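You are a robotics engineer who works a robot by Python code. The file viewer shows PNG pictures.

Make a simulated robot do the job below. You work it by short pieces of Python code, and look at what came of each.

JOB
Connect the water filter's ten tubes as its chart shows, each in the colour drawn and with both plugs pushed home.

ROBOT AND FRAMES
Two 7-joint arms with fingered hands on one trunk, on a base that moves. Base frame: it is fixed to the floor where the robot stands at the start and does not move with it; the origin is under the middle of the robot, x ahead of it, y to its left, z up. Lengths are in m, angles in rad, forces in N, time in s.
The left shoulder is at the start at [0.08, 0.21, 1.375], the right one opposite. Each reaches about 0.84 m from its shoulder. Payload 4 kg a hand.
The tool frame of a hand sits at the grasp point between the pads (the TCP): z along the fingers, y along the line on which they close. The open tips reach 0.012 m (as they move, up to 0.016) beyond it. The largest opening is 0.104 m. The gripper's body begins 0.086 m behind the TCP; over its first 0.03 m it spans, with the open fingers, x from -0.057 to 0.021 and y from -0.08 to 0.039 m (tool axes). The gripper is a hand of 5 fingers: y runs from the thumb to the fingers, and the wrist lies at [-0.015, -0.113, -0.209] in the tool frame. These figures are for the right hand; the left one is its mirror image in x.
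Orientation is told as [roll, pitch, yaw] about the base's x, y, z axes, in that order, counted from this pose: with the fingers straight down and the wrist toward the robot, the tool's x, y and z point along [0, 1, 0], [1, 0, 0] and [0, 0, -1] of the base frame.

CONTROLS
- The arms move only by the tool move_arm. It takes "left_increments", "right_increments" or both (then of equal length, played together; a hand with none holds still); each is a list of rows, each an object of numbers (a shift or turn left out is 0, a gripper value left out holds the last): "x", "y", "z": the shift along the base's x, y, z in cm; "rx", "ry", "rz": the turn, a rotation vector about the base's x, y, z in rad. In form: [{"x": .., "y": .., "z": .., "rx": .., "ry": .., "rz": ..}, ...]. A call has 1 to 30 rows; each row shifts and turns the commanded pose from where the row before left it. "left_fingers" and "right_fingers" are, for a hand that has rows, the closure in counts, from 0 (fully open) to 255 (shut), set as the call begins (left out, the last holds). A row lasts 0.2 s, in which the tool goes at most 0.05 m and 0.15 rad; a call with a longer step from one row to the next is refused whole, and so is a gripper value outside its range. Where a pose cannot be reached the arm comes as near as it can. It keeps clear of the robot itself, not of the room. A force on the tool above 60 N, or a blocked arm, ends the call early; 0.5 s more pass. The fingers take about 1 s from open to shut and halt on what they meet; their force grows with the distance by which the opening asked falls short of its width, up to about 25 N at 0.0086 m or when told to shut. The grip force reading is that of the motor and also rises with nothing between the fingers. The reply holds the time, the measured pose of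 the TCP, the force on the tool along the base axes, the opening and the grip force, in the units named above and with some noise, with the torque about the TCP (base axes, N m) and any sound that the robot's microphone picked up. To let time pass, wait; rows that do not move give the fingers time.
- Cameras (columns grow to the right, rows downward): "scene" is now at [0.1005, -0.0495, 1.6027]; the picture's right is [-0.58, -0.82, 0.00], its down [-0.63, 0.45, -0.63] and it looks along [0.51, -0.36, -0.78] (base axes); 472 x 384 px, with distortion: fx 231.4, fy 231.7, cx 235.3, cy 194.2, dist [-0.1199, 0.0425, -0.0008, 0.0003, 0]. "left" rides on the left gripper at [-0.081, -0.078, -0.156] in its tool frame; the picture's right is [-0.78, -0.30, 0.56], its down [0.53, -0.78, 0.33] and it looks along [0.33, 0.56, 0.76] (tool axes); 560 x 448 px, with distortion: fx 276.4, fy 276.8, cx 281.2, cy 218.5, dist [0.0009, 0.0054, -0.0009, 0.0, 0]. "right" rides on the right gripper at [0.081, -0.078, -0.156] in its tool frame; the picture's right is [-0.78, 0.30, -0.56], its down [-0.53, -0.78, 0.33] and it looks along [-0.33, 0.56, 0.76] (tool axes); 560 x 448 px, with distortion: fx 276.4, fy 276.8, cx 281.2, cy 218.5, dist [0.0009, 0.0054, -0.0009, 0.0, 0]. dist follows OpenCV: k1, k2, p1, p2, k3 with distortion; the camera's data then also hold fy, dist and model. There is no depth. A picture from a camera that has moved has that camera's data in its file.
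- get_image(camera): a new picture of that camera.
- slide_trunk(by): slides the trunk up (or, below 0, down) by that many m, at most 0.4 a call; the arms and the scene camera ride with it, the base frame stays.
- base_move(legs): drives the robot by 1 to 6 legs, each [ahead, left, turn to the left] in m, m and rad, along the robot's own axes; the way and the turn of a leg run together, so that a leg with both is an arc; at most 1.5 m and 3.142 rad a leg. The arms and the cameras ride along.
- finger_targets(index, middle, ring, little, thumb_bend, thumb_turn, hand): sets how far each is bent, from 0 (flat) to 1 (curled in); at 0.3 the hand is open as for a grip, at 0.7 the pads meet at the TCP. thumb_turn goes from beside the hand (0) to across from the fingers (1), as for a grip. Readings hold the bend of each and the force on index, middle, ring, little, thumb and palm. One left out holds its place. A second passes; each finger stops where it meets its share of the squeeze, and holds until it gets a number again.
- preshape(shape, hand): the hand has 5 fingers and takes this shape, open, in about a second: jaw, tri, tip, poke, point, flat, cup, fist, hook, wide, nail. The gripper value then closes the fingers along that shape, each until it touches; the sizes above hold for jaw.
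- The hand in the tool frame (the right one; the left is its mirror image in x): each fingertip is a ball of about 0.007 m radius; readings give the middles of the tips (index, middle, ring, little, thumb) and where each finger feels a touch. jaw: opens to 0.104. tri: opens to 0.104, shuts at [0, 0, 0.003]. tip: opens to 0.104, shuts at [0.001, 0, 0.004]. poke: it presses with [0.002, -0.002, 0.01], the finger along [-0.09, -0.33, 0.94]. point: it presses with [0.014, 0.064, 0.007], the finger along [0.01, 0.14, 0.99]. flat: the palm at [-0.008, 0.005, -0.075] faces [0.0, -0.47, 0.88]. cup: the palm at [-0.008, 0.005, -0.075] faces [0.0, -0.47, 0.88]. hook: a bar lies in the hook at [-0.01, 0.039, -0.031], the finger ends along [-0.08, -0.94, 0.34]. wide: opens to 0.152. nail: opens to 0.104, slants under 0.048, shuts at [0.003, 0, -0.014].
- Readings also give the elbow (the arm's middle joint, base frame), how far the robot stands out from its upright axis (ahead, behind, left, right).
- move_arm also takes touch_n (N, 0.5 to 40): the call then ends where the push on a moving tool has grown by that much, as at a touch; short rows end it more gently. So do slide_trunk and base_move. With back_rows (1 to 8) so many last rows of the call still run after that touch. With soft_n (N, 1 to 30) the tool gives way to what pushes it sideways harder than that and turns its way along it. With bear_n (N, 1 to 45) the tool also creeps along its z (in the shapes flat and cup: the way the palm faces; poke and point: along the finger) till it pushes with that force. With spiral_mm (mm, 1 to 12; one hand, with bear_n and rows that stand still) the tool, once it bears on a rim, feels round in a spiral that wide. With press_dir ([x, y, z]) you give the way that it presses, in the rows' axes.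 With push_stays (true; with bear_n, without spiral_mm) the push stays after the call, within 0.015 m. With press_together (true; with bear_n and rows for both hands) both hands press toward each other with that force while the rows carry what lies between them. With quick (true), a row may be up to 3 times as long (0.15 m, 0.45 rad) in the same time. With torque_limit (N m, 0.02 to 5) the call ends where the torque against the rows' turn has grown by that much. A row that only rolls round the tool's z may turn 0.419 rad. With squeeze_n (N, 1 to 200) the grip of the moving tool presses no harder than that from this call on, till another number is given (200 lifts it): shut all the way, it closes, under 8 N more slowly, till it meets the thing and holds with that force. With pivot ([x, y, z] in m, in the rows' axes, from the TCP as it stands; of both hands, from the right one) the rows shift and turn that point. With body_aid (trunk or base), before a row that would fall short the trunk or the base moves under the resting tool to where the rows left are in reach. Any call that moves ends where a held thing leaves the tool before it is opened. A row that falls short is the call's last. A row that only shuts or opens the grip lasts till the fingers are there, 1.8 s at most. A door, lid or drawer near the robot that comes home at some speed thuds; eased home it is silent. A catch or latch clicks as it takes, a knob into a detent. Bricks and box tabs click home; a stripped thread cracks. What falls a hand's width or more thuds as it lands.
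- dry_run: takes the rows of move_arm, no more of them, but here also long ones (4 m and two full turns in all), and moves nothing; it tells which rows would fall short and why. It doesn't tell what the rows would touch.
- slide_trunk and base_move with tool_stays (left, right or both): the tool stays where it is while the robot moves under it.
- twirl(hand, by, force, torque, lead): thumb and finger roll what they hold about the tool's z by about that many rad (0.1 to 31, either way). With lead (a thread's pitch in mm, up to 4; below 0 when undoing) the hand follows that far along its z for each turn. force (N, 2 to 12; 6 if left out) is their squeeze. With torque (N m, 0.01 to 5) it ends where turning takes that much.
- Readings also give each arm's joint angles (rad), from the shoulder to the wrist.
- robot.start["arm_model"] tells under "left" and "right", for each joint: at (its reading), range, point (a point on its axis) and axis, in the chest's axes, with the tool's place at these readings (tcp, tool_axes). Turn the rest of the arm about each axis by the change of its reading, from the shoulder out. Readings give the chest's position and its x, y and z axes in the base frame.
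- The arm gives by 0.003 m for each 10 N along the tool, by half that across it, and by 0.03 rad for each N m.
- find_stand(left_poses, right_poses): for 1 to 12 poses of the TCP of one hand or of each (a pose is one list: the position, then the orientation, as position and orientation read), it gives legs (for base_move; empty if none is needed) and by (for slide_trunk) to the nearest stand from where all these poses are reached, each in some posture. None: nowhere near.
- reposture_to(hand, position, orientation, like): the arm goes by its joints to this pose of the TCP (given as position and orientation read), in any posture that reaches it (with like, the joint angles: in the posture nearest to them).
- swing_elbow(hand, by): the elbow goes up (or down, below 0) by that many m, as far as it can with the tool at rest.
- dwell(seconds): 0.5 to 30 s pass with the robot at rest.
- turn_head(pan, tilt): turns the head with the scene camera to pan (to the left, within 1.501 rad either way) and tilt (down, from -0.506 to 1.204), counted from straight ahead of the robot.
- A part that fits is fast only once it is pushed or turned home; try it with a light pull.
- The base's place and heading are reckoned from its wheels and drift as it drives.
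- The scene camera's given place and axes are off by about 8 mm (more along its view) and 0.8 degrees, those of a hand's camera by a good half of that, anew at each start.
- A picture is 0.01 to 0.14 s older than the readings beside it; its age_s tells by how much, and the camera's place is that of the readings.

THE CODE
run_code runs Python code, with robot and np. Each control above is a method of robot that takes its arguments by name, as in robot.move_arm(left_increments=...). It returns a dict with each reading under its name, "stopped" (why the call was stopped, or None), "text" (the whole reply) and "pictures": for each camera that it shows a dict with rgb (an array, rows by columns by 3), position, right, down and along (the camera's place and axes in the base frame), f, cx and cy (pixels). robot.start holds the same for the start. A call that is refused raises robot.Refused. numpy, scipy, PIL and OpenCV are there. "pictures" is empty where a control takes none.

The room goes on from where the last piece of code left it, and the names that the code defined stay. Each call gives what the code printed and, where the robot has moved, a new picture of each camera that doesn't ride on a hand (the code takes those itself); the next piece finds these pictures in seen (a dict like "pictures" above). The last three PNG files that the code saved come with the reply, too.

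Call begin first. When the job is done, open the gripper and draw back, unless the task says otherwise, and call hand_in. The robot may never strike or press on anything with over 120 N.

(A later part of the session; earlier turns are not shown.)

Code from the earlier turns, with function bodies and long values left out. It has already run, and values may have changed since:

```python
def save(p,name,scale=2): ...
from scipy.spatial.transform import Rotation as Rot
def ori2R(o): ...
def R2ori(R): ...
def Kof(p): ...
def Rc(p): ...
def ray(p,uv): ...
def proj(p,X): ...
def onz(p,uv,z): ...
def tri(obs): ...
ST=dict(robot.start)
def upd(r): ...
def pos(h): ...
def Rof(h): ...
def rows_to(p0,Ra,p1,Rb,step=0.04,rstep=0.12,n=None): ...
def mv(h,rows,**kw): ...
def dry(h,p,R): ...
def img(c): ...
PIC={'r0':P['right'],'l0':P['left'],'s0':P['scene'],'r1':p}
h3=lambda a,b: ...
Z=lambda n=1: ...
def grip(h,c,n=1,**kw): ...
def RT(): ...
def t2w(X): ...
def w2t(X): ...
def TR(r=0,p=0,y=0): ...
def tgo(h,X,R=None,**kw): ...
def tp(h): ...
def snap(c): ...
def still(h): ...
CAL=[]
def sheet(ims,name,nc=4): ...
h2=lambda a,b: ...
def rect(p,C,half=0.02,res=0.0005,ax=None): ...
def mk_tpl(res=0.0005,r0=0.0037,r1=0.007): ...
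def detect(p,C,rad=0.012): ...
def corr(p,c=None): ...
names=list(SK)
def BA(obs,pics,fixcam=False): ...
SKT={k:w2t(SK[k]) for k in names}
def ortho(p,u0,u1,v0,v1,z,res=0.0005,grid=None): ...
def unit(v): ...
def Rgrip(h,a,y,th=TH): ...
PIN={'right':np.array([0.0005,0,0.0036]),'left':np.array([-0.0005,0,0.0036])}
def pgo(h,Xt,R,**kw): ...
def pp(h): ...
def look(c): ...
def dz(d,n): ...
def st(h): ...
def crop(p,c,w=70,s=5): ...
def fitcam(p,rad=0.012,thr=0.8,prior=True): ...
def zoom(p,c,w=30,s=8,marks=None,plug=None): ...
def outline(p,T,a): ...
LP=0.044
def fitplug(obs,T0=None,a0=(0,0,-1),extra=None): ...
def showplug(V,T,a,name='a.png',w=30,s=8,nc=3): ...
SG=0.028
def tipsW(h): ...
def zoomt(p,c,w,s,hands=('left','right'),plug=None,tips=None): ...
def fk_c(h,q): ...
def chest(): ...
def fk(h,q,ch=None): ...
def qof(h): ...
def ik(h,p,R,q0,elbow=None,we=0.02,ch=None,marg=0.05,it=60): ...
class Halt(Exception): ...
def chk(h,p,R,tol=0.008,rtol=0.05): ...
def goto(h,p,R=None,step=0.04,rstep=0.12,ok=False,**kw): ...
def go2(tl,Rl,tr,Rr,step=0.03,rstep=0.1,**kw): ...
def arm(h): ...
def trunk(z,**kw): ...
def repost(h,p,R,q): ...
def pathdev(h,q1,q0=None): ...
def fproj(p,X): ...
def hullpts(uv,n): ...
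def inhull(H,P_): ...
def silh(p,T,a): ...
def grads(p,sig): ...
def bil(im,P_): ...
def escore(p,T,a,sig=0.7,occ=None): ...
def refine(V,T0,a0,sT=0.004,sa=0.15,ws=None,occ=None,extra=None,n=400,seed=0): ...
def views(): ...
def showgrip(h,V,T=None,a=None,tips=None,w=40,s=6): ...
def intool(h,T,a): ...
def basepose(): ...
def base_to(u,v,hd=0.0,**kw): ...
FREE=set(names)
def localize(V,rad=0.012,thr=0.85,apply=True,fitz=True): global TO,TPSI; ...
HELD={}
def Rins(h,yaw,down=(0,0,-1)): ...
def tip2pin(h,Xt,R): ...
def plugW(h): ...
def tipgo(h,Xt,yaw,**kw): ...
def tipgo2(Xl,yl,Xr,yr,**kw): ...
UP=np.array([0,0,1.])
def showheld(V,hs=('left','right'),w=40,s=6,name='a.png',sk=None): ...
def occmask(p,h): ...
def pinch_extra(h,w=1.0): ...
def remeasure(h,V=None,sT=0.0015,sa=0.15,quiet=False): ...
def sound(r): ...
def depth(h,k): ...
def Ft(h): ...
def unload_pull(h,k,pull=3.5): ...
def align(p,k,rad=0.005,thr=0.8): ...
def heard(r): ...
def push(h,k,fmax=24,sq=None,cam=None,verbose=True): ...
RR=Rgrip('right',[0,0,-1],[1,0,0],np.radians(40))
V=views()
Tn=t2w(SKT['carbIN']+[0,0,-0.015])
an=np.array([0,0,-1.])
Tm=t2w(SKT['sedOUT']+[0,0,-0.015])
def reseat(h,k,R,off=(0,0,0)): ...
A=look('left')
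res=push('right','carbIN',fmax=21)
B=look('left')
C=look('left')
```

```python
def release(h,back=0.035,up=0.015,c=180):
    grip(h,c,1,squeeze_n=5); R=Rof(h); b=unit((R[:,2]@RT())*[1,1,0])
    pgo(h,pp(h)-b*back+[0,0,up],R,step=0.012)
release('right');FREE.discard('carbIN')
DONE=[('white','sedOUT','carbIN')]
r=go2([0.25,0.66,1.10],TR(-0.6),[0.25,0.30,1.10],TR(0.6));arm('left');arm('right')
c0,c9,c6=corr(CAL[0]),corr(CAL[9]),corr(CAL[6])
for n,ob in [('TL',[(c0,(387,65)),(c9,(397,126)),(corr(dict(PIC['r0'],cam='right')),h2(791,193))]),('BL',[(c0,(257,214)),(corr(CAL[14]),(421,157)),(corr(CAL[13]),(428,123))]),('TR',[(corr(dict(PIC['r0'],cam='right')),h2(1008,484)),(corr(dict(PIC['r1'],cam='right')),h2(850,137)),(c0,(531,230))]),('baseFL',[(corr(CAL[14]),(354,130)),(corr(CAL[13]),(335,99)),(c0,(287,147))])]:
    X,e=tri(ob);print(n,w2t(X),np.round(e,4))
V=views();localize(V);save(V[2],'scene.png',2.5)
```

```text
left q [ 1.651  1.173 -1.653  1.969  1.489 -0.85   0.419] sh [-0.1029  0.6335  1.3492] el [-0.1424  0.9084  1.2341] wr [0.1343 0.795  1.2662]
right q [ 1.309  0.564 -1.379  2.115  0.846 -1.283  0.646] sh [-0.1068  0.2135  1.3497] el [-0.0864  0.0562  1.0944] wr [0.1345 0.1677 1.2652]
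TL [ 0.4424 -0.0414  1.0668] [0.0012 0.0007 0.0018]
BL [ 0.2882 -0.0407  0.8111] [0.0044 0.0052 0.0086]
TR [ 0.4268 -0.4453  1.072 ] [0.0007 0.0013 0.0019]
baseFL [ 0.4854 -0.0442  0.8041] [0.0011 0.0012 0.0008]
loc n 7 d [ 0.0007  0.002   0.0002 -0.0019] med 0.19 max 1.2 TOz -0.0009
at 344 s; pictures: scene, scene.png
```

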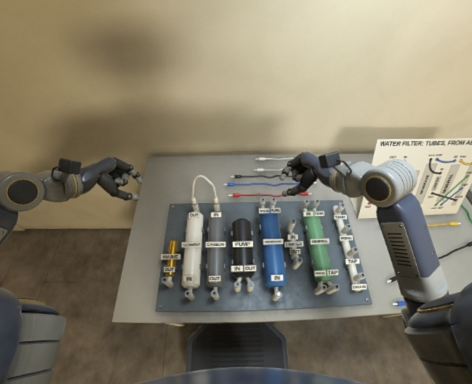

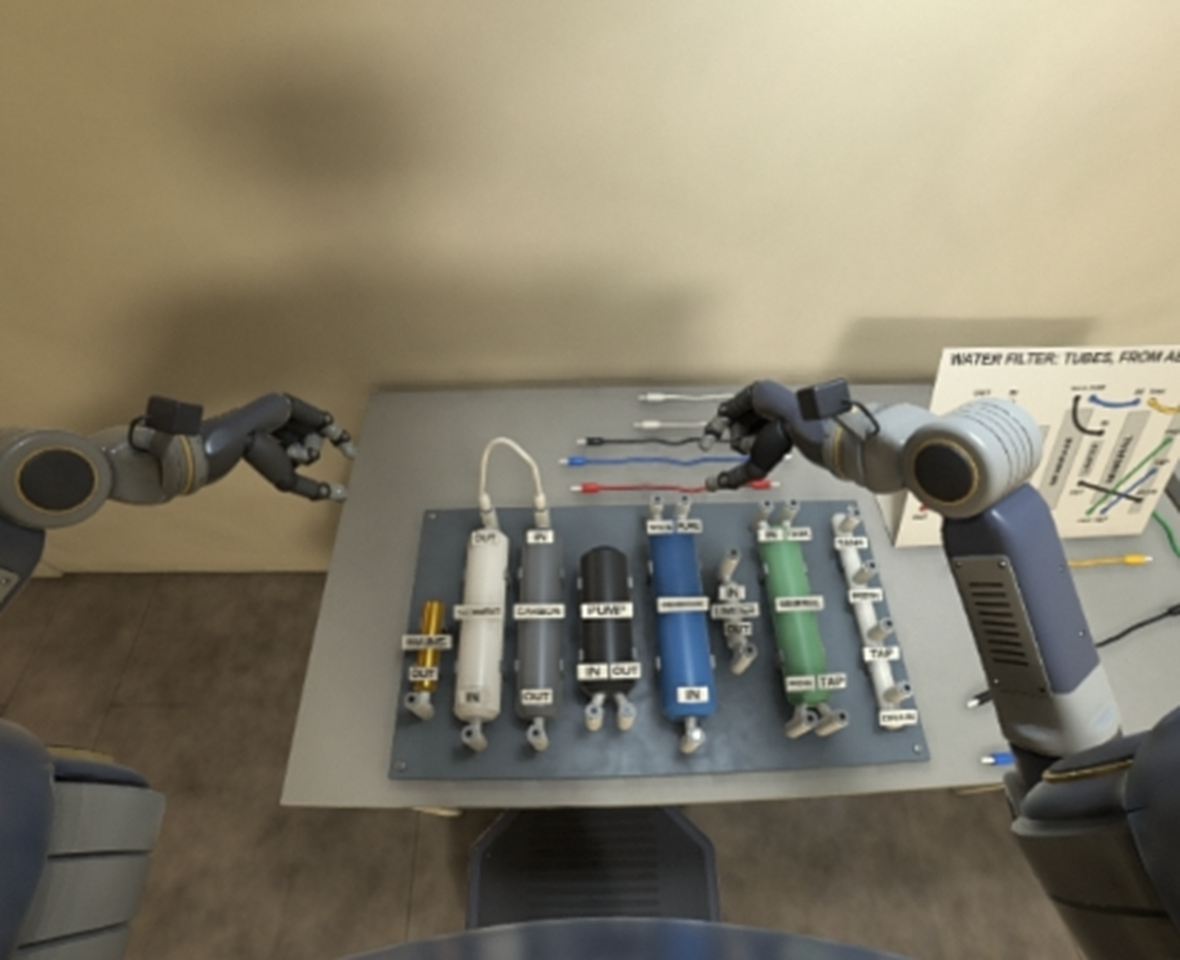

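```python
def chain(pts,rs,n=4):
    out=[]
    for (a,ra),(b,rb) in zip(zip(pts[:-1],rs[:-1]),zip(pts[1:],rs[1:])):
        for s in np.linspace(0,1,n): out.append(list(np.array(a)*(1-s)+np.array(b)*s)+[ra*(1-s)+rb*s])
    return out
def handmodel(op=0.006):
    M=[];tag=[]
    def add(l,t): M.extend(l);tag.extend([t]*len(l))
    add(chain([(0,0.012+op,0.004),(0.002,0.026+op*.8,-0.008),(0.005,0.036+op*.5,-0.028),(0.010,0.030,-0.075)],[.007,.008,.009,.012]),'index')
    add(chain([(0,-0.013-op,0.003),(0,-0.022-op*.8,-0.017),(-0.003,-0.034-op*.4,-0.05),(-0.003,-0.036,-0.085),(-0.008,-0.04,-0.115)],[.008,.009,.014,.022,.024]),'thumb')
    for x,z in [(-0.009,-0.047),(-0.027,-0.053),(-0.046,-0.06)]:
        add(chain([(x,-0.004,z),(x,0.012,z+0.014),(x,0.031,z+0.012),(x,0.029,z-0.03)],[.007,.008,.009,.011],3),'curl')
    for x in(-0.038,-0.018,0.002): add(chain([(x,0.018,-0.085),(x*0.6-0.007,-0.03,-0.125)],[.02,.026],4),'palm')
    add(chain([(-0.015,-0.03,-0.125),(-0.015,-0.075,-0.168),(-0.015,-0.113,-0.209)],[.034,.04,.056]),'wrist')
    add(chain([(0.084,-0.083,-0.163),(0.025,-0.10,-0.175)],[.029,.012]),'cam')
    return np.array(M),np.array(tag)
def arch(k1,k2,L):
    A,B=SKT[k1]+[0,0,0.029],SKT[k2]+[0,0,0.029]; t=np.linspace(0,1,40)[:,None]
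    for hh in np.arange(0.03,0.3,0.002):
        C=(1-t)**3*A+3*(1-t)**2*t*(A+[0,0,hh])+3*(1-t)*t**2*(B+[0,0,hh])+t**3*B
        if np.linalg.norm(np.diff(C,axis=0),axis=1).sum()>L: break
    return C
LEN=dict(white=0.245,red=0.245,yellow=0.245,blue=0.295,black=0.335,green=0.37)
ARCH={}
def obstacles(done,skip=()):
    O=[];tag=[]
    def add(P_,r,t): O.extend([list(p)+[r] for p in P_]);tag.extend([t]*len(P_))
    for k in names:
        if k not in skip: add([SKT[k]-[0,0,z] for z in np.arange(0.008,0.08,0.008)],0.0095,k)
    for c,k1,k2 in done:
        add(ARCH.get(k1,arch(k1,k2,LEN[c])),0.0035,'arch '+k1)
        for k in(k1,k2): add([SKT[k]+[0,0,z] for z in(0.006,0.014,0.022)],0.007,'plug '+k)
    for v,u0,u1,r in [(0.557,.07,.31,.03),(0.482,.07,.31,.03),(0.397,.10,.27,.038),(0.302,.06,.31,.038),(0.15,.07,.30,.03)]:
        add([(u,v,0.845) for u in np.arange(u0+r*.6,u1-r*.5,0.015)],r,'filter')
    add([(0.288+s*0.15,v,0.80+s*0.27) for s in np.linspace(0,1,32) for v in np.arange(-0.04,-0.45,-0.01)],0.003,'chart')
    return np.array(O),np.array(tag)
from scipy.spatial.distance import cdist
def handspheres(h,pin,R,op=0.006,elbow=None):
    M,tg=handmodel(op); M=M.copy()
    if h=='left': M[:,0]*=-1
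    Rt_=RT().T@R; X=np.array(pin)+(M[:,:3]-PIN[h])@Rt_.T; r=M[:,3]
    if elbow is not None:
        W=np.array(pin)+(np.array([-0.015 if h=='right' else .015,-0.113,-0.209])-PIN[h])@Rt_.T
        F=np.array([W+(elbow-W)*s for s in np.linspace(0,1,12)]); X=np.vstack([X,F]); r=np.r_[r,[0.043]*11,0.055]; tg=np.r_[tg,['forearm']*12]
    return X,r,tg
def clear(h,pin,R,done=None,skip=(),op=0.006,elbow=None,obs=None):
    X,r,tg=handspheres(h,pin,R,op,elbow); O,ot=obs or obstacles(DONE if done is None else done,skip)
    D=cdist(X,O[:,:3])-r[:,None]-O[None,:,3]; i,j=np.unravel_index(D.argmin(),D.shape); best=(D[i,j],str(tg[i]),str(ot[j]))
    m=~np.isin(tg,['index','thumb']); tz=(X[:,2]-r-0.80)[m]
    if tz.min()<best[0]: best=(tz.min(),str(tg[m][tz.argmin()]),'table')
    return round(float(best[0]),3),best[1],best[2]
def yv(y): return [np.cos(y),np.sin(y),0]
def scan(h,k,done,th=50):
    ob=obstacles(done,[k]); out=[]
    for y in range(-90,91,15):
        c=clear(h,SKT[k]+[0,0,0.014],Rgrip(h,[0,0,-1],yv(np.radians(y)),np.radians(th)),obs=ob); out.append('%d:%d%s'%(y,c[0]*1000,'' if c[0]>0.008 else '('+c[1]+'/'+c[2]+')'))
    print(h,k,' '.join(out))
plan=[('yellow','minTANK','TANK'),('red','mainsOUT','sedIN'),('blue','memP','minIN'),('black','memW','limIN'),('black','limOUT','DRAIN'),('green','minFR','FRIDGE'),('blue','minTAP','TAP'),('white','carbOUT','pumpIN'),('white','pumpOUT','memIN')]
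dn=list(DONE)
for c,k1,k2 in plan:
    print(c,round(arch(k1,k2,LEN[c])[:,2].max(),3));scan('left',k1,dn);scan('right',k2,dn);dn.append((c,k1,k2))
```

```text
yellow 1.017
left minTANK -90:11 -75:12 -60:14 -45:16 -30:20 -15:21 0:16 15:14 30:16 45:18 60:14 75:11 90:11
right TANK -90:7(curl/FRIDGE) -75:15 -60:30 -45:35 -30:21 -15:5(curl/chart) 0:-7(curl/chart) 15:-20(palm/chart) 30:-20(palm/chart) 45:-28(palm/chart) 60:-54(wrist/chart) 75:-25(wrist/chart) 90:-14(cam/chart)
red 1.02
left mainsOUT -90:24 -75:36 -60:38 -45:40 -30:43 -15:47 0:50 15:51 30:47 45:43 60:40 75:37 90:36
right sedIN -90:35 -75:32 -60:29 -45:15 -30:2(curl/carbOUT) -15:2(curl/carbOUT) 0:6(curl/carbOUT) 15:13 30:15 45:17 60:11 75:11 90:12
blue 1.036
left memP -90:12 -75:12 -60:14 -45:-7(wrist/arch sedOUT) -30:-41(wrist/arch sedOUT) -15:4(wrist/arch sedOUT) 0:16 15:14 30:16 45:18 60:9 75:3(curl/filter) 90:2(curl/filter)
right minIN -90:-5(index/plug minTANK) -75:-9(index/plug minTANK) -60:-6(index/arch minTANK) -45:-3(index/arch minTANK) -30:-8(curl/arch minTANK) -15:-8(curl/arch minTANK) 0:-21(wrist/arch minTANK) 15:-29(wrist/arch minTANK) 30:-2(thumb/arch minTANK) 45:-24(wrist/chart) 60:-32(wrist/chart) 75:-3(thumb/plug minTANK) 90:2(thumb/plug minTANK)
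black 1.054
left memW -90:-4(index/plug memP) -75:4(index/plug memP) -60:10 -45:-11(wrist/arch sedOUT) -30:-54(wrist/arch sedOUT) -15:-10(wrist/arch sedOUT) 0:21 15:24 30:19 45:14 60:9 75:6(thumb/plug memP) 90:2(thumb/plug memP)
right limIN -90:28 -75:18 -60:13 -45:11 -30:10 -15:10 0:11 15:5(curl/arch minTANK) 30:-12(curl/plug minIN) 45:-34(wrist/arch minTANK) 60:-28(wrist/arch minTANK) 75:-20(thumb/arch memP) 90:-8(thumb/arch memP)
black 1.027
left limOUT -90:-15(wrist/arch memW) -75:10 -60:21 -45:13 -30:7(curl/filter) -15:4(curl/filter) 0:3(curl/filter) 15:2(curl/filter) 30:2(curl/filter) 45:2(curl/filter) 60:4(curl/filter) 75:11 90:24
right DRAIN -90:50 -75:56 -60:59 -45:55 -30:51 -15:45 0:41 15:39 30:31 45:16 60:3(curl/TAP) 75:3(curl/TAP) 90:7(curl/TAP)
green 1.033
left minFR -90:-13(thumb/arch limOUT) -75:-19(wrist/arch limOUT) -60:-18(palm/arch limOUT) -45:-17(palm/arch limOUT) -30:-3(curl/plug limOUT) -15:19 0:23 15:25 30:23 45:18 60:15 75:12 90:11
right FRIDGE -90:-20(wrist/arch limOUT) -75:-34(wrist/arch limOUT) -60:-17(wrist/arch limOUT) -45:18 -30:38 -15:39 0:32 15:25 30:21 45:10 60:-7(curl/plug TANK) 75:-23(wrist/chart) 90:-53(wrist/chart)
blue 1.027
left minTAP -90:-7(wrist/arch memW) -75:-13(wrist/arch limOUT) -60:-32(wrist/arch limOUT) -45:-12(palm/arch limOUT) -30:-1(thumb/arch minFR) -15:0(curl/arch minFR) 0:-4(curl/arch minFR) 15:-8(curl/arch minFR) 30:-8(curl/arch minFR) 45:-2(curl/plug minFR) 60:-7(index/plug minFR) 75:-9(index/plug minFR) 90:-4(index/plug minFR)
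right TAP -90:-15(palm/arch limOUT) -75:-14(thumb/arch limOUT) -60:-16(thumb/arch limOUT) -45:0(thumb/arch limOUT) -30:16 -15:30 0:32 15:25 30:20 45:10 60:-7(curl/plug FRIDGE) 75:-17(palm/arch minFR) 90:-19(palm/arch minFR)
white 1.023
left carbOUT -90:12 -75:11 -60:8(wrist/arch mainsOUT) -45:-25(wrist/arch mainsOUT) -30:-23(thumb/arch mainsOUT) -15:-14(palm/arch mainsOUT) 0:-24(palm/arch mainsOUT) 15:-16(palm/arch mainsOUT) 30:-7(curl/plug sedIN) 45:7(curl/plug sedIN) 60:17 75:22 90:29
right pumpIN -90:12 -75:12 -60:14 -45:18 -30:16 -15:14 0:16 15:18 30:4(wrist/arch minFR) 45:-30(wrist/arch limOUT) 60:-5(wrist/arch limOUT) 75:4(curl/filter) 90:10
white 1.02
left pumpOUT -90:2(thumb/plug pumpIN) -75:-3(thumb/plug pumpIN) -60:-8(thumb/plug pumpIN) -45:-13(wrist/arch mainsOUT) -30:-54(wrist/arch mainsOUT) -15:-18(thumb/arch carbOUT) 0:-25(wrist/arch carbOUT) 15:-20(palm/arch carbOUT) 30:-11(curl/arch carbOUT) 45:-3(index/arch carbOUT) 60:-7(index/arch carbOUT) 75:-9(index/plug pumpIN) 90:-4(index/plug pumpIN)
right memIN -90:29 -75:25 -60:22 -45:19 -30:17 -15:15 0:9 15:-8(palm/arch minFR) 30:-27(wrist/arch minFR) 45:-54(wrist/arch minTAP) 60:-48(wrist/arch minFR) 75:-21(wrist/arch limOUT) 90:4(curl/filter)
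at 344 s; pictures: none, as the robot has not moved
```

```python
grip('right',221,1);grip('left',221,1)
r=go2([0.2,0.47,1.10],TR(-0.6),[0.2,0.39,1.10],TR(0.6));still('left')
A=views();st('right');RA,PA=Rof('right'),pos('right')
r=go2([0.12,0.48,1.03],TR(-0.9,-0.2,0.3),[0.2,0.39,1.10],TR(0.6));still('left')
B=views()
sheet([zoom(p,fproj(p,(PA+RA@[0,0,-0.035])[None])[0],75,4) for p in(A[0],B[0],A[1])],'a.png',3)
```

```text
right pp [0.1995 0.3881 1.0999] F [-0.8, 0.2, -0.2] gap 0.0134 gf 0.1 ff [0.0, 0.1, 0.1, 0.0, 0.1, 0.0] tips [0.0008, 0.0133, 0.0028] [0.0, -0.0149, 0.0026] [('right_touch', [[0.0012, 0.0051, 0.0036], None, None, None, [0.0009, -0.0075, 0.003]])]
at 355 s; pictures: scene, a.png
```

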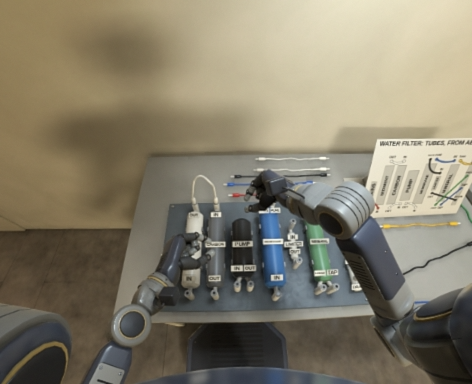

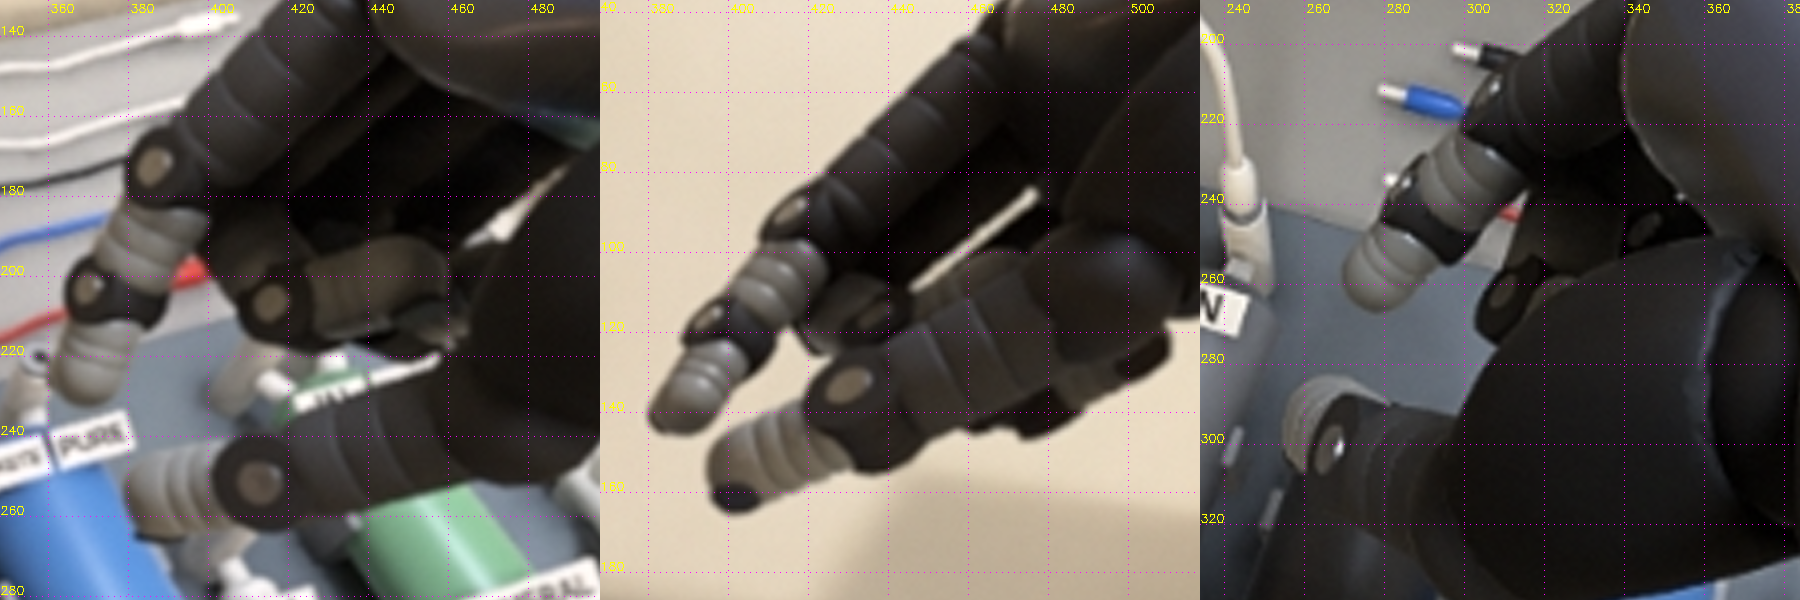

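```python
for n,o in dict(DIP=[(369.5,203),(395,116),(285,235)],PIP=[(386,171.5),(415.5,89.5),(306,212)],tIP=[(413,253),(429.5,132.5),(266,301)],mDIP=[(415,206),(436,114),(309,263)],tip=[(371,223),(388,137),(278,258)],ttip=[(391,253),(405,153),(265,294)]).items():
    X,e=tri(list(zip([A[0],B[0],A[1]],o)));print(n,(X-PA)@RA,np.round(e,4))
```

```text
DIP [ 0.0091  0.0239 -0.009 ] [0.0009 0.0008 0.0009]
PIP [ 0.0121  0.0317 -0.033 ] [0.0003 0.0005 0.0006]
tIP [ 0.0097 -0.025  -0.0163] [0.0011 0.0009 0.0009]
mDIP [-0.0011  0.0034 -0.031 ] [0.0004 0.0011 0.0013]
tip [0.0018 0.0142 0.0039] [0.001  0.002  0.0012]
ttip [ 0.0011 -0.0144  0.0025] [0.0007 0.0005 0.0004]
at 355 s; pictures: none, as the robot has not moved
```

```python
def handmodel(op=0.003):
    M=[];tag=[]
    def add(l,t): M.extend(l);tag.extend([t]*len(l))
    add(chain([(0.001,0.0125+op,0.004),(0.002,0.0228+op*.8,-0.009),(0.004,0.031+op*.5,-0.033),(0.010,0.028,-0.075)],[.007,.0078,.0088,.012]),'index')
    add(chain([(0,-0.0135-op,0.003),(0.001,-0.024-op*.8,-0.0163),(-0.003,-0.036-op*.4,-0.05),(-0.003,-0.036,-0.085),(-0.008,-0.04,-0.115)],[.008,.0092,.014,.022,.024]),'thumb')
    for x,z in [(-0.009,-0.047),(-0.027,-0.053),(-0.046,-0.06)]:
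        add(chain([(x,-0.004,z),(x,0.003,z+0.016),(x,0.027,z+0.014),(x,0.029,z-0.03)],[.007,.0078,.009,.011],3),'curl')
    for x in(-0.038,-0.018,0.002): add(chain([(x,0.018,-0.085),(x*0.6-0.007,-0.03,-0.125)],[.02,.026],4),'palm')
    add(chain([(-0.015,-0.03,-0.125),(-0.015,-0.075,-0.168),(-0.015,-0.113,-0.209)],[.034,.04,.056]),'wrist')
    add(chain([(0.084,-0.083,-0.163),(0.025,-0.10,-0.175)],[.029,.012]),'cam')
    return np.array(M),np.array(tag)
r=go2([0.30,0.48,1.10],TR(-0.6),[0.30,0.20,1.10],TR(0.6))
base_to(-0.13,0.28)
r=go2([0.42,0.42,1.04],TR(-0.6),[0.42,0.12,1.06],TR(0.6));still('left');arm('left');arm('right')
V=views();localize(V)
sheet([ortho(p,0.37,0.67,-0.05,0.52,0.8065,0.0005,0.05) for p in V[:2]],'a.png',1)
```

```text
base [-0.127  0.277 -0.002]
left q [ 0.305  0.387 -0.147  1.62   0.639 -1.365  0.129] sh [-0.0472  0.4879  1.3498] el [0.0422 0.519  1.0645] wr [0.304  0.5555 1.2079]
right q [ 1.012  0.735 -1.18   1.637  0.993 -1.073  0.483] sh [-0.0473  0.0679  1.3501] el [ 0.0405 -0.1077  1.1225] wr [ 0.3047 -0.0104  1.2279]
loc n 8 d [ 0.0003 -0.0021  0.001   0.0029] med 0.9 max 2.38 TOz 0.0001
at 362 s; pictures: scene, a.png
```

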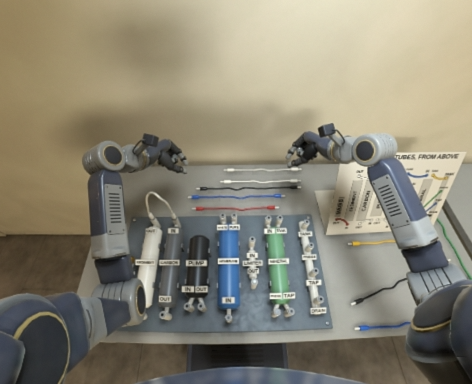

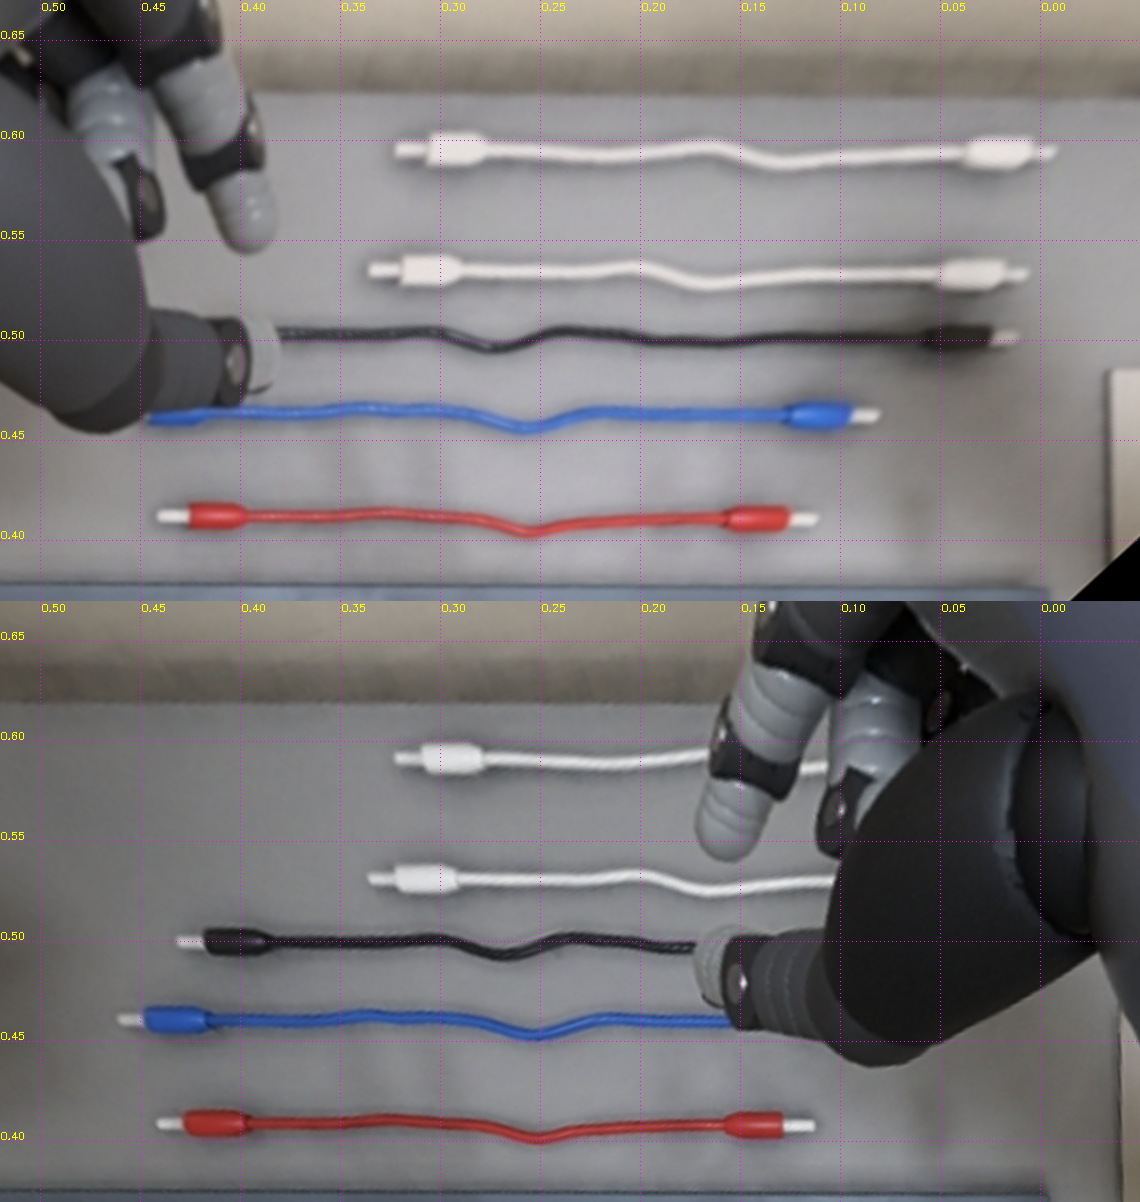

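```python
print('wall',w2t(onz(corr(dict(PIC['s1'],cam='scene')),h3(50,845),0.0)),w2t(onz(corr(dict(PIC['s2'],cam='scene')),h2(100,210),0.0)))
r=go2([0.25,0.42,1.15],TR(-0.6),[0.25,0.05,1.18],TR(0.6))
R=TR(1.1,0.3,1.5)
print(dry('right',t2w([0.22,0.05,1.15]),R))
r=pgo('right',[0.22,0.05,1.15],R);arm('right')
p=look('right');save(p,'right.png',2);PT=p
```

```text
wall [ 0.6449  1.5371 -0.0001] [ 0.6236  2.3171 -0.0001]
every row is in reach
right fingertips at the last pose, as now bent (base frame): [[0.661, -0.346, 1.145], [0.704, -0.375, 1.163], [0.716, -0.385, 1.155], [0.725, -0.391, 1.148], [0.653, -0.373, 1.153]]
right q [ 0.838  1.354 -1.569  1.162  2.265 -2.014 -0.442] sh [-0.0475  0.0711  1.3501] el [ 0.1328 -0.1606  1.2855] wr [ 0.4097 -0.0454  1.264 ]
at 367 s; pictures: scene, right.png
```

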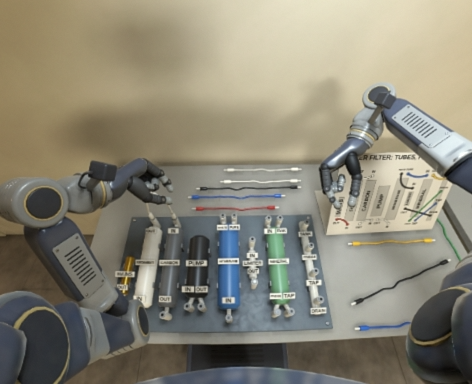

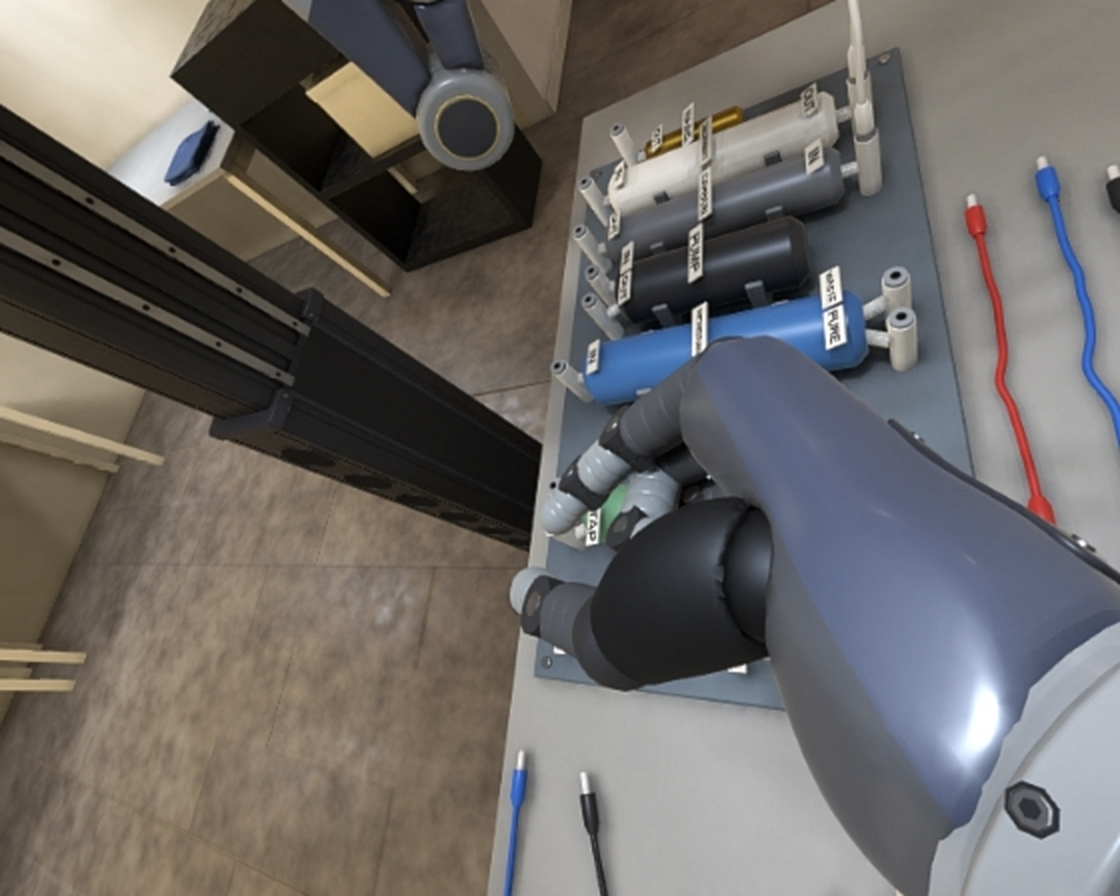

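```python
R=TR(1.55,0.3,1.45)
print(dry('right',t2w([0.2,0.08,1.2]),R))
r=pgo('right',[0.2,0.08,1.2],R,ok=True);arm('right')
p=look('right');save(p,'right.png',2)
for uv in [(0,65),(150,145)]:
    o,d=ray(PT,uv);o=w2t(o);d=d@RT();print(o+d*(0.28+0.05-o[1])/d[1])
```

```text
every row is in reach
right fingertips at the last pose, as now bent (base frame): [[0.649, -0.312, 1.197], [0.689, -0.349, 1.193], [0.695, -0.36, 1.179], [0.699, -0.366, 1.169], [0.64, -0.338, 1.204]]
right q [ 0.871  1.356 -1.737  1.162  2.674 -2.007 -0.133] sh [-0.0487  0.0701  1.3517] el [ 0.1247 -0.1679  1.2909] wr [ 0.3958 -0.0567  1.2235]
[-0.208   0.33    1.2792]
[-0.1661  0.33    1.0615]
at 368 s; pictures: scene, right.png
```

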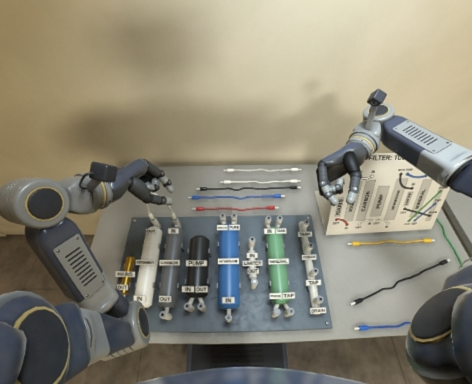

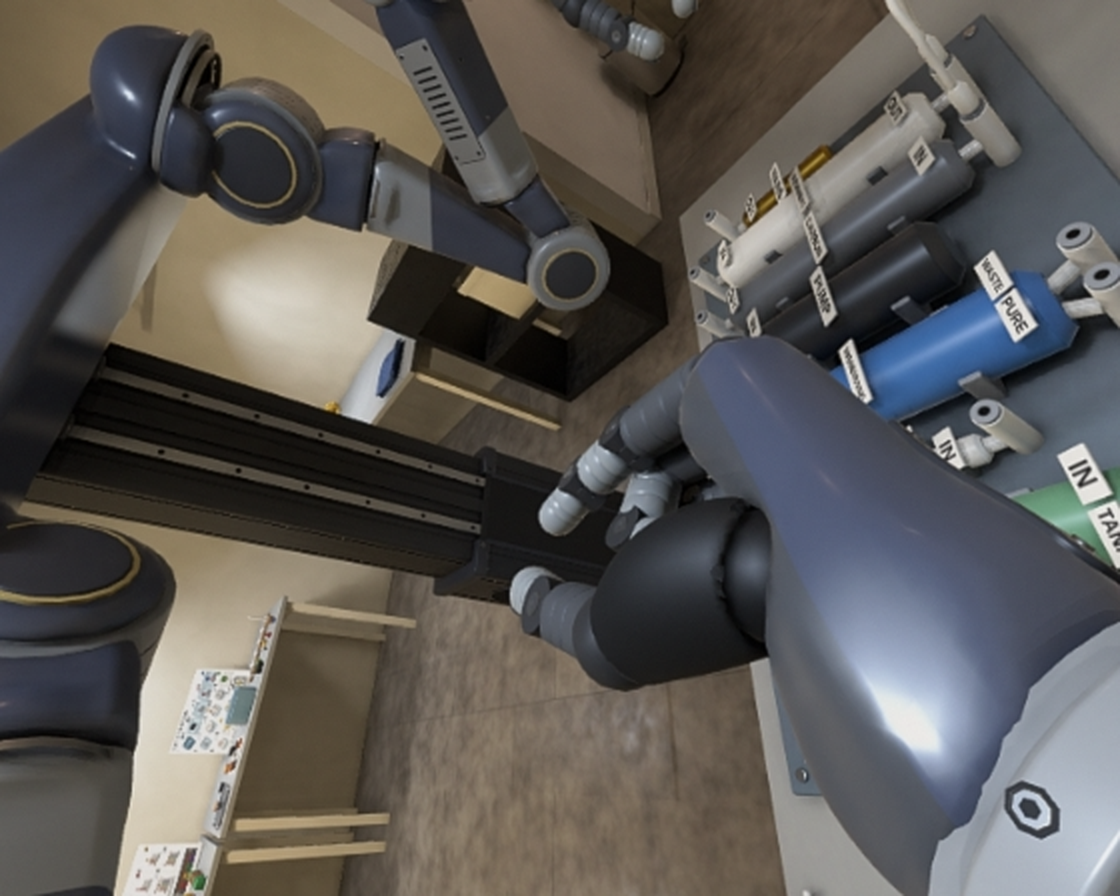

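```python
def elbow_t(h): return w2t(ST[h+'_elbow'])
def elbow_min(h,z):
    if elbow_t(h)[2]<z-0.01: upd(robot.swing_elbow(hand=h,by=float(z-elbow_t(h)[2])))
def nowclear(h,skip=(),dz_=0): return clear(h,pp(h)+[0,0,dz_],Rof(h),skip=skip,elbow=elbow_t(h)+[0,0,dz_*0.5])
r=pgo('right',[0.2,0.02,1.22],TR(0.8,0.1,0.7))
r=pgo('right',[0.22,0.05,1.20],TR(0.6));arm('right')
elbow_min('left',1.18);arm('left')
base_to(-0.08,0.08)
trunk(1.27)
THP=np.radians(46)
RP=Rgrip('left',[0,1,0],[1,0,0],THP)
Gp=np.array([0.534,0.307,0.8085])
print(clear('left',Gp,RP));print(dry('left',t2w(Gp+[0,0,0.08]),RP))
r=pgo('left',[0.45,0.30,1.02],TR(0.3));arm('left')
r=pgo('left',Gp+[0,0,0.07],RP);still('left');arm('left');print(nowclear('left',dz_=-0.07))
V=views();localize(V,apply=False)
T,a=t2w([0.534,0.336,0.8065]),RT()@np.array([0,1.,0])
def flat(z=0.8066): return lambda T,a: 0.02*((w2t(T-a*SG)[2]-z)/0.0005)**2+0.02*(a[2]/0.02)**2
T,a=refine(V[:1],T,a,sT=0.003,sa=0.06,extra=flat());showplug(V,T,a)
```

```text
right q [ 1.855  1.274 -1.335  2.265  1.73  -1.117  0.545] sh [-0.0496  0.0715  1.3491] el [-0.149  -0.1968  1.2569] wr [ 0.1059 -0.0809  1.3663]
left q [ 1.527  0.955 -1.487  2.342  1.108 -1.183  0.894] sh [-0.0493  0.4898  1.3491] el [-0.0576  0.7342  1.1742] wr [0.1345 0.5524 1.3173]
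base [-0.077  0.076  0.006]
(0.032, 'curl', 'table')
every row is in reach
left fingertips at the last pose, as now bent (base frame): [[1.043, -0.193, 0.887], [1.018, -0.217, 0.929], [1.017, -0.21, 0.946], [1.017, -0.207, 0.959], [1.015, -0.187, 0.887]]
left q [ 0.805  1.367 -1.562  1.812  0.686 -1.489  0.904] sh [0.0009 0.2879 1.2698] el [0.1895 0.5138 1.2088] wr [0.3353 0.2517 1.2296]
left q [ 0.337  1.192 -1.885  1.126  0.349 -1.381  0.963] sh [0.     0.2884 1.2694] el [0.2586 0.3998 1.164 ] wr [0.4142 0.1729 1.0427]
(0.033, 'curl', 'table')
loc n 8 d [-0.0019 -0.0039 -0.0002 -0.0034] med 0.14 max 0.22 TOz -0.0001
refine [0.5353 0.3339 0.8066] [0.0104 0.9999 0.001 ] [np.float64(0.44)]
at 383 s; pictures: scene, a.png
```

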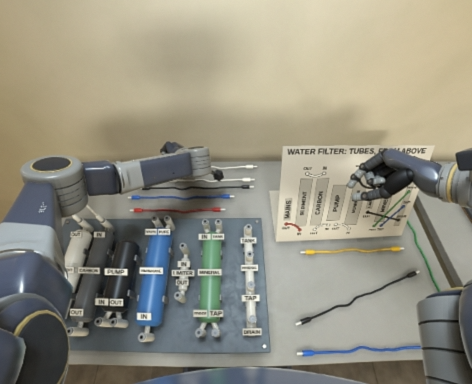

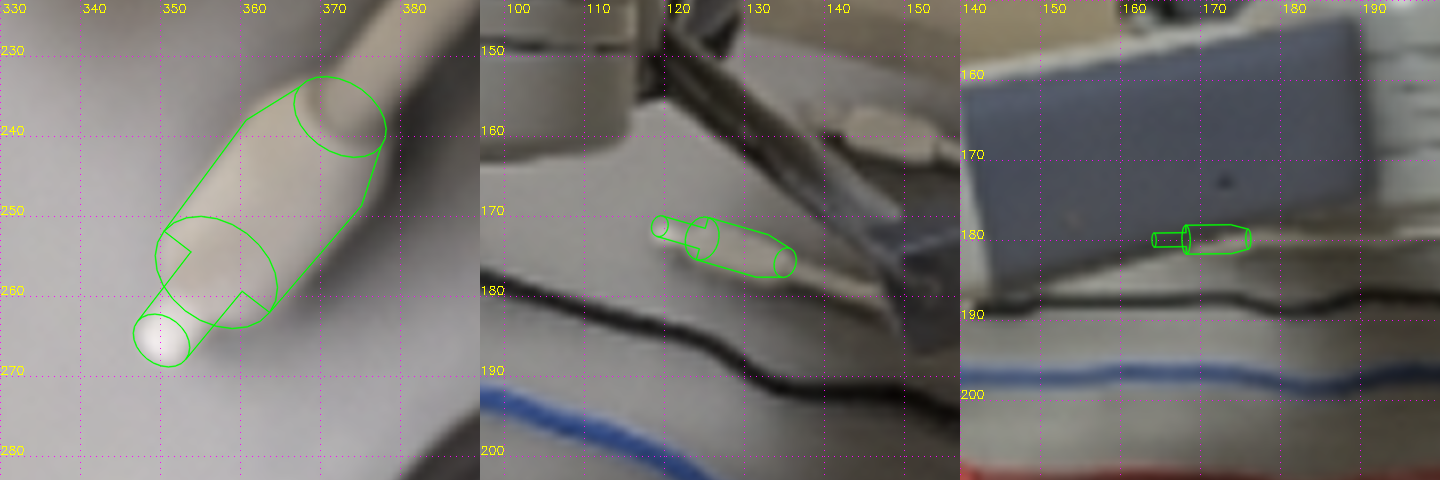

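```python
def pick(h,T,a,th=THP,c=195,s=0.029,yaw_off=0.0,yoff=0.0015,ysign=None):
    at=a@RT(); at[2]=0; at=unit(at); at=Rot.from_euler('z',yaw_off).apply(at)
    y=np.cross(UP,at)*(1 if h=='right' else -1); R=Rgrip(h,at,y,th)
    G=w2t(T-a*s)+y*yoff
    grip(h,c,1,squeeze_n=5)
    pgo(h,[G[0],G[1],0.83],R,step=0.02); pgo(h,[G[0],G[1],0.8135],R,step=0.006)
    r=mv(h,dz(-0.0005,22),touch_n=2.5); st(h)
    if not r['stopped']: raise Halt('no table')
    if pp(h)[2]>0.8115: raise Halt('high touch')
    r=grip(h,255,1,squeeze_n=7); st(h)
    mv(h,dz(0.004,3)); grip(h,255,1,squeeze_n=26); st(h)
    if min(ST[h+'_finger forces'][0],ST[h+'_finger forces'][4])<2: raise Halt('no grip')
    s_=1 if h=='right' else -1
    at=np.array([-s_*np.sin(th),0,np.cos(th)]); HELD[h]=(PIN[h]+at*s+[0,-0.001,0],at)
pick('left',T,a)
sheet(showgrip('left',views()[:1],*plugW('left')),'a.png',1)
```

```text
STOPPED stopped in row 14 (left hand): the force on the tool changed by as much as was asked; the commanded pose now lies on the row's line, as far along as the tool got
left pp [0.5363 0.3042 0.8092] F [0.7, -0.4, -0.8] gap 0.0242 gf 0.1 ff [0.0, 0.0, 0.1, 0.0, 0.0, 0.0] tips [-0.0004, 0.0193, 0.0045] [0.0003, -0.0193, 0.0026] [('left_touch', [[-0.0017, 0.0036, 0.0035], None, None, None, [-0.0011, -0.0092, 0.0027]])]
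left pp [0.5364 0.3038 0.8086] F [0.5, -1.0, 2.3] gap 0.0055 gf 4.5 ff [3.9, 0.1, 0.0, 0.0, 1.4, 0.0] tips [0.0, 0.0135, 0.0048] [0.0003, -0.0112, 0.0044] [('left_touch', [[-0.002, 0.0139, 0.0094], None, None, None, [0.0009, -0.0034, 0.0037]])]
left pp [0.5363 0.3059 0.8202] F [-0.3, 0.0, 0.8] gap 0.0092 gf 11.4 ff [10.1, 0.0, 0.0, 0.0, 10.1, 0.0] tips [-0.001, 0.0118, 0.0038] [-0.0003, -0.0104, 0.0019] [('left_touch', [[-0.0009, 0.0081, 0.0036], None, None, None, [-0.0001, -0.0035, 0.0031]])]
at 392 s; pictures: scene, a.png
```

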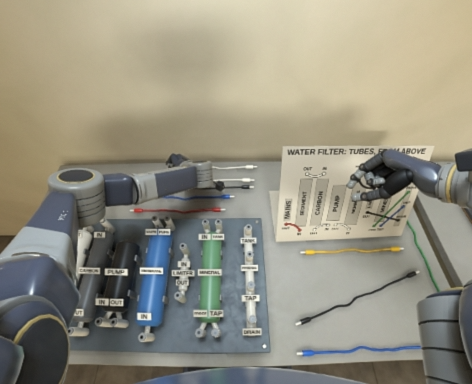

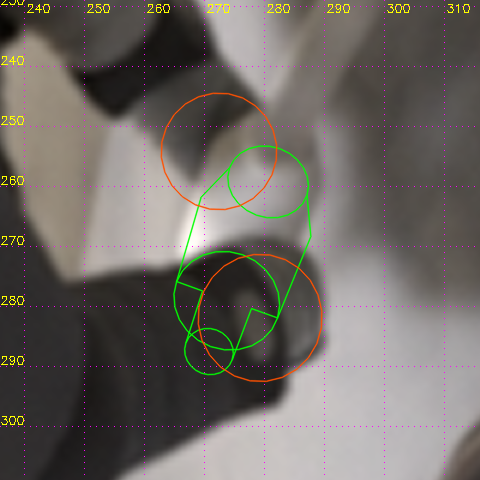

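```python
r=pgo('left',[0.525,0.27,0.92],Rof('left'),step=0.02)
r=pgo('left',[0.49,0.19,1.04],TR(0.45),step=0.025)
trunk(1.44)
base_to(-0.30,0.32)
def present(h,X,L,roll=0.25,th=THP,yaw=0.0):
    o='right' if h=='left' else 'left'; s=1 if h=='left' else -1
    G=np.array(X)+[0,-s*(0.085),-(L-0.025)]
    Ro=Rgrip(o,[0,0,-1],yv(yaw),th); b=unit((Ro[:,2]@RT())*[1,1,0])
    grip(o,165,1,squeeze_n=4)
    pgo(h,X,TR(s*roll),step=0.03)
    pgo(o,G-b*0.075+[0,0,0.015],Ro)
    upd(robot.dwell(seconds=1.5)); V=views()
    T,a=refine(V,t2w(G-[0,0,SG]),np.array([0,0,-1.]),sT=0.011,sa=0.15,n=1500)
    showplug(V,T,a,w=40,s=6);arm('left');arm('right');st(h)
    return V,T,a
r=pgo('right',[0.14,0.12,1.15],TR(0.8))
V,T,a=present('left',[0.14,0.42,1.20],0.245)
```

```text
base [-0.302  0.324 -0.003]
refine [0.1343 0.3249 0.9572] [-0.1687  0.0899 -0.9816] [np.float64(0.43), np.float64(0.34), np.float64(0.24)]
left q [ 0.459  1.29  -1.513  2.005  0.641 -1.869  1.264] sh [-0.2224  0.5358  1.4419] el [0.0267 0.6814 1.3574] wr [0.0231 0.3858 1.4122]
right q [ 1.576  0.499 -2.056  1.569  1.094 -0.468  0.264] sh [-0.222   0.1159  1.4422] el [-0.2404 -0.0359  1.1833] wr [0.0255 0.0951 1.1333]
left pp [0.1378 0.4231 1.201 ] F [0.1, 0.2, 0.3] gap 0.0087 gf 11.4 ff [10.1, 0.1, 0.0, 0.0, 10.1, 0.0] tips [-0.001, 0.0118, 0.0038] [-0.0004, -0.0098, 0.0024] [('left_touch', [[-0.0011, 0.0077, 0.0041], None, None, None, [-0.001, -0.0053, 0.003]])]
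at 410 s; pictures: scene, a.png
```

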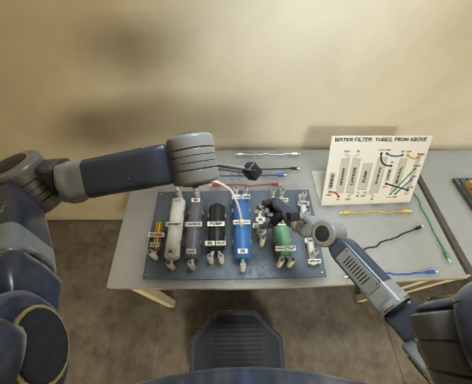

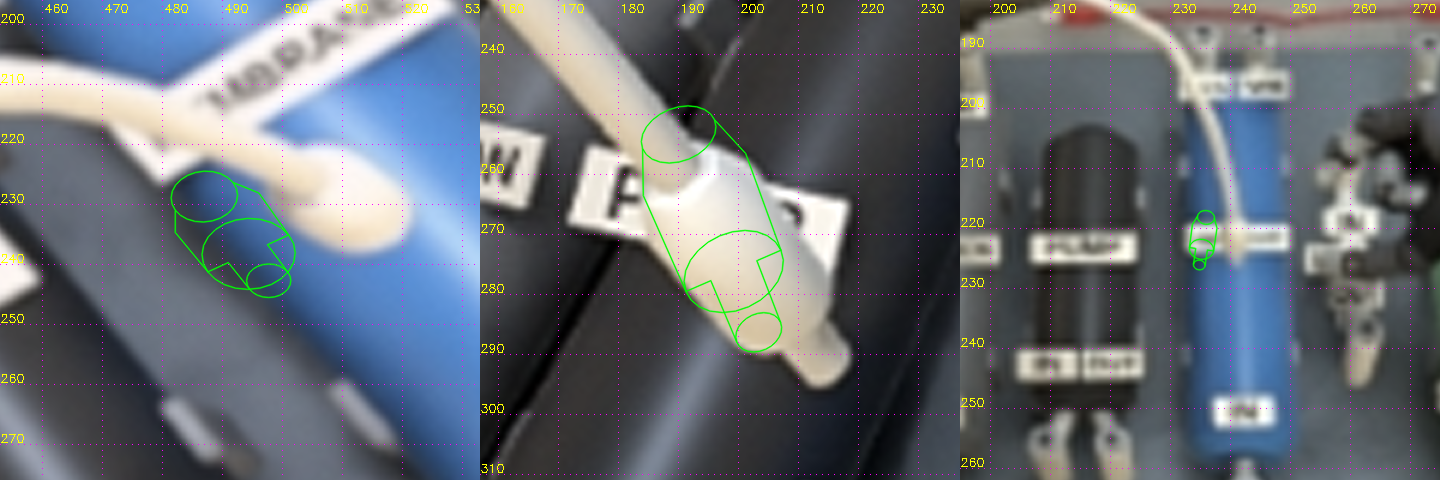

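```python
def centering(h):
    "offset of the plug's axis from the line between the tips, from the touch points (tool frame)"
    tt=ST[h+'_touch']; tips=np.array(ST[h+'_fingertips'])
    if tt[0] is None or tt[4] is None: return None
    m=(np.array(tt[0])+np.array(tt[4]))/2; c=(tips[0]+tips[4])/2; d=(m-c)*1.9; d[1]=0; return d
def grab(h,T,a,th=THP,yaw=0.0,s=0.029):
    R=Rgrip(h,a@RT(),yv(yaw),th); b=unit((R[:,2]@RT())*[1,1,0]); yo=(R[:,1]@RT())*0.002
    G=w2t(T-a*s)+yo
    pgo(h,G-b*0.03+[0,0,0.003],R,step=0.02); pgo(h,G,R,step=0.01); upd(robot.dwell(seconds=0.6))
    V4=views(); T,a=refine(V4,T,a,n=200,sT=0.003,sa=0.08); ims=showgrip(h,V4,T,a)
    G=w2t(T-a*s)+yo; print('adj',G-pp(h))
    if np.linalg.norm(G-pp(h))>0.012: sheet(ims,'a.png',3); raise Halt('big adj')
    pgo(h,G,R,step=0.005)
    grip(h,255,1,squeeze_n=4); st(h); print('centering',centering(h))
    HELD[h]=((T-pos(h))@Rof(h),a@Rof(h))
    V5=views(); ims+=showgrip(h,V5); sheet(ims,'a.png',3)
    return V5
T,a=fitplug([(V[1],0,(213.5,291.5)),(V[1],LP,(190.5,259.5)),(V[0],LP,(503,225)),(V[2],0,(241,225.5))])
T,a=refine(V,T,a,sT=0.002,sa=0.08,n=150)
V5=grab('right',T,a)
```

```text
res [ 0.22 -0.02  0.5  -1.21  0.64  1.6  -0.72  0.59 -0.  ]
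refine [0.1287 0.3061 0.9701] [-0.0614 -0.0382 -0.9974] [np.float64(0.44), np.float64(0.57), np.float64(0.26)]
refine [0.1301 0.3063 0.9721] [-0.0436 -0.0351 -0.9984] [np.float64(0.47), np.float64(0.6), np.float64(0.21)]
adj [0.0001 0.0019 0.0015]
right pp [0.1323 0.3077 0.9997] F [-0.6, -0.2, -0.9] gap 0.0096 gf 4.5 ff [4.0, 0.1, 0.0, 0.0, 3.9, 0.1] tips [0.0005, 0.01, 0.0036] [-0.0003, -0.0141, 0.0026] [('right_touch', [[0.0013, 0.0046, 0.0047], None, None, None, [0.001, -0.008, 0.0031]])]
centering [0.002  0.     0.0015]
at 415 s; pictures: scene, a.png
```

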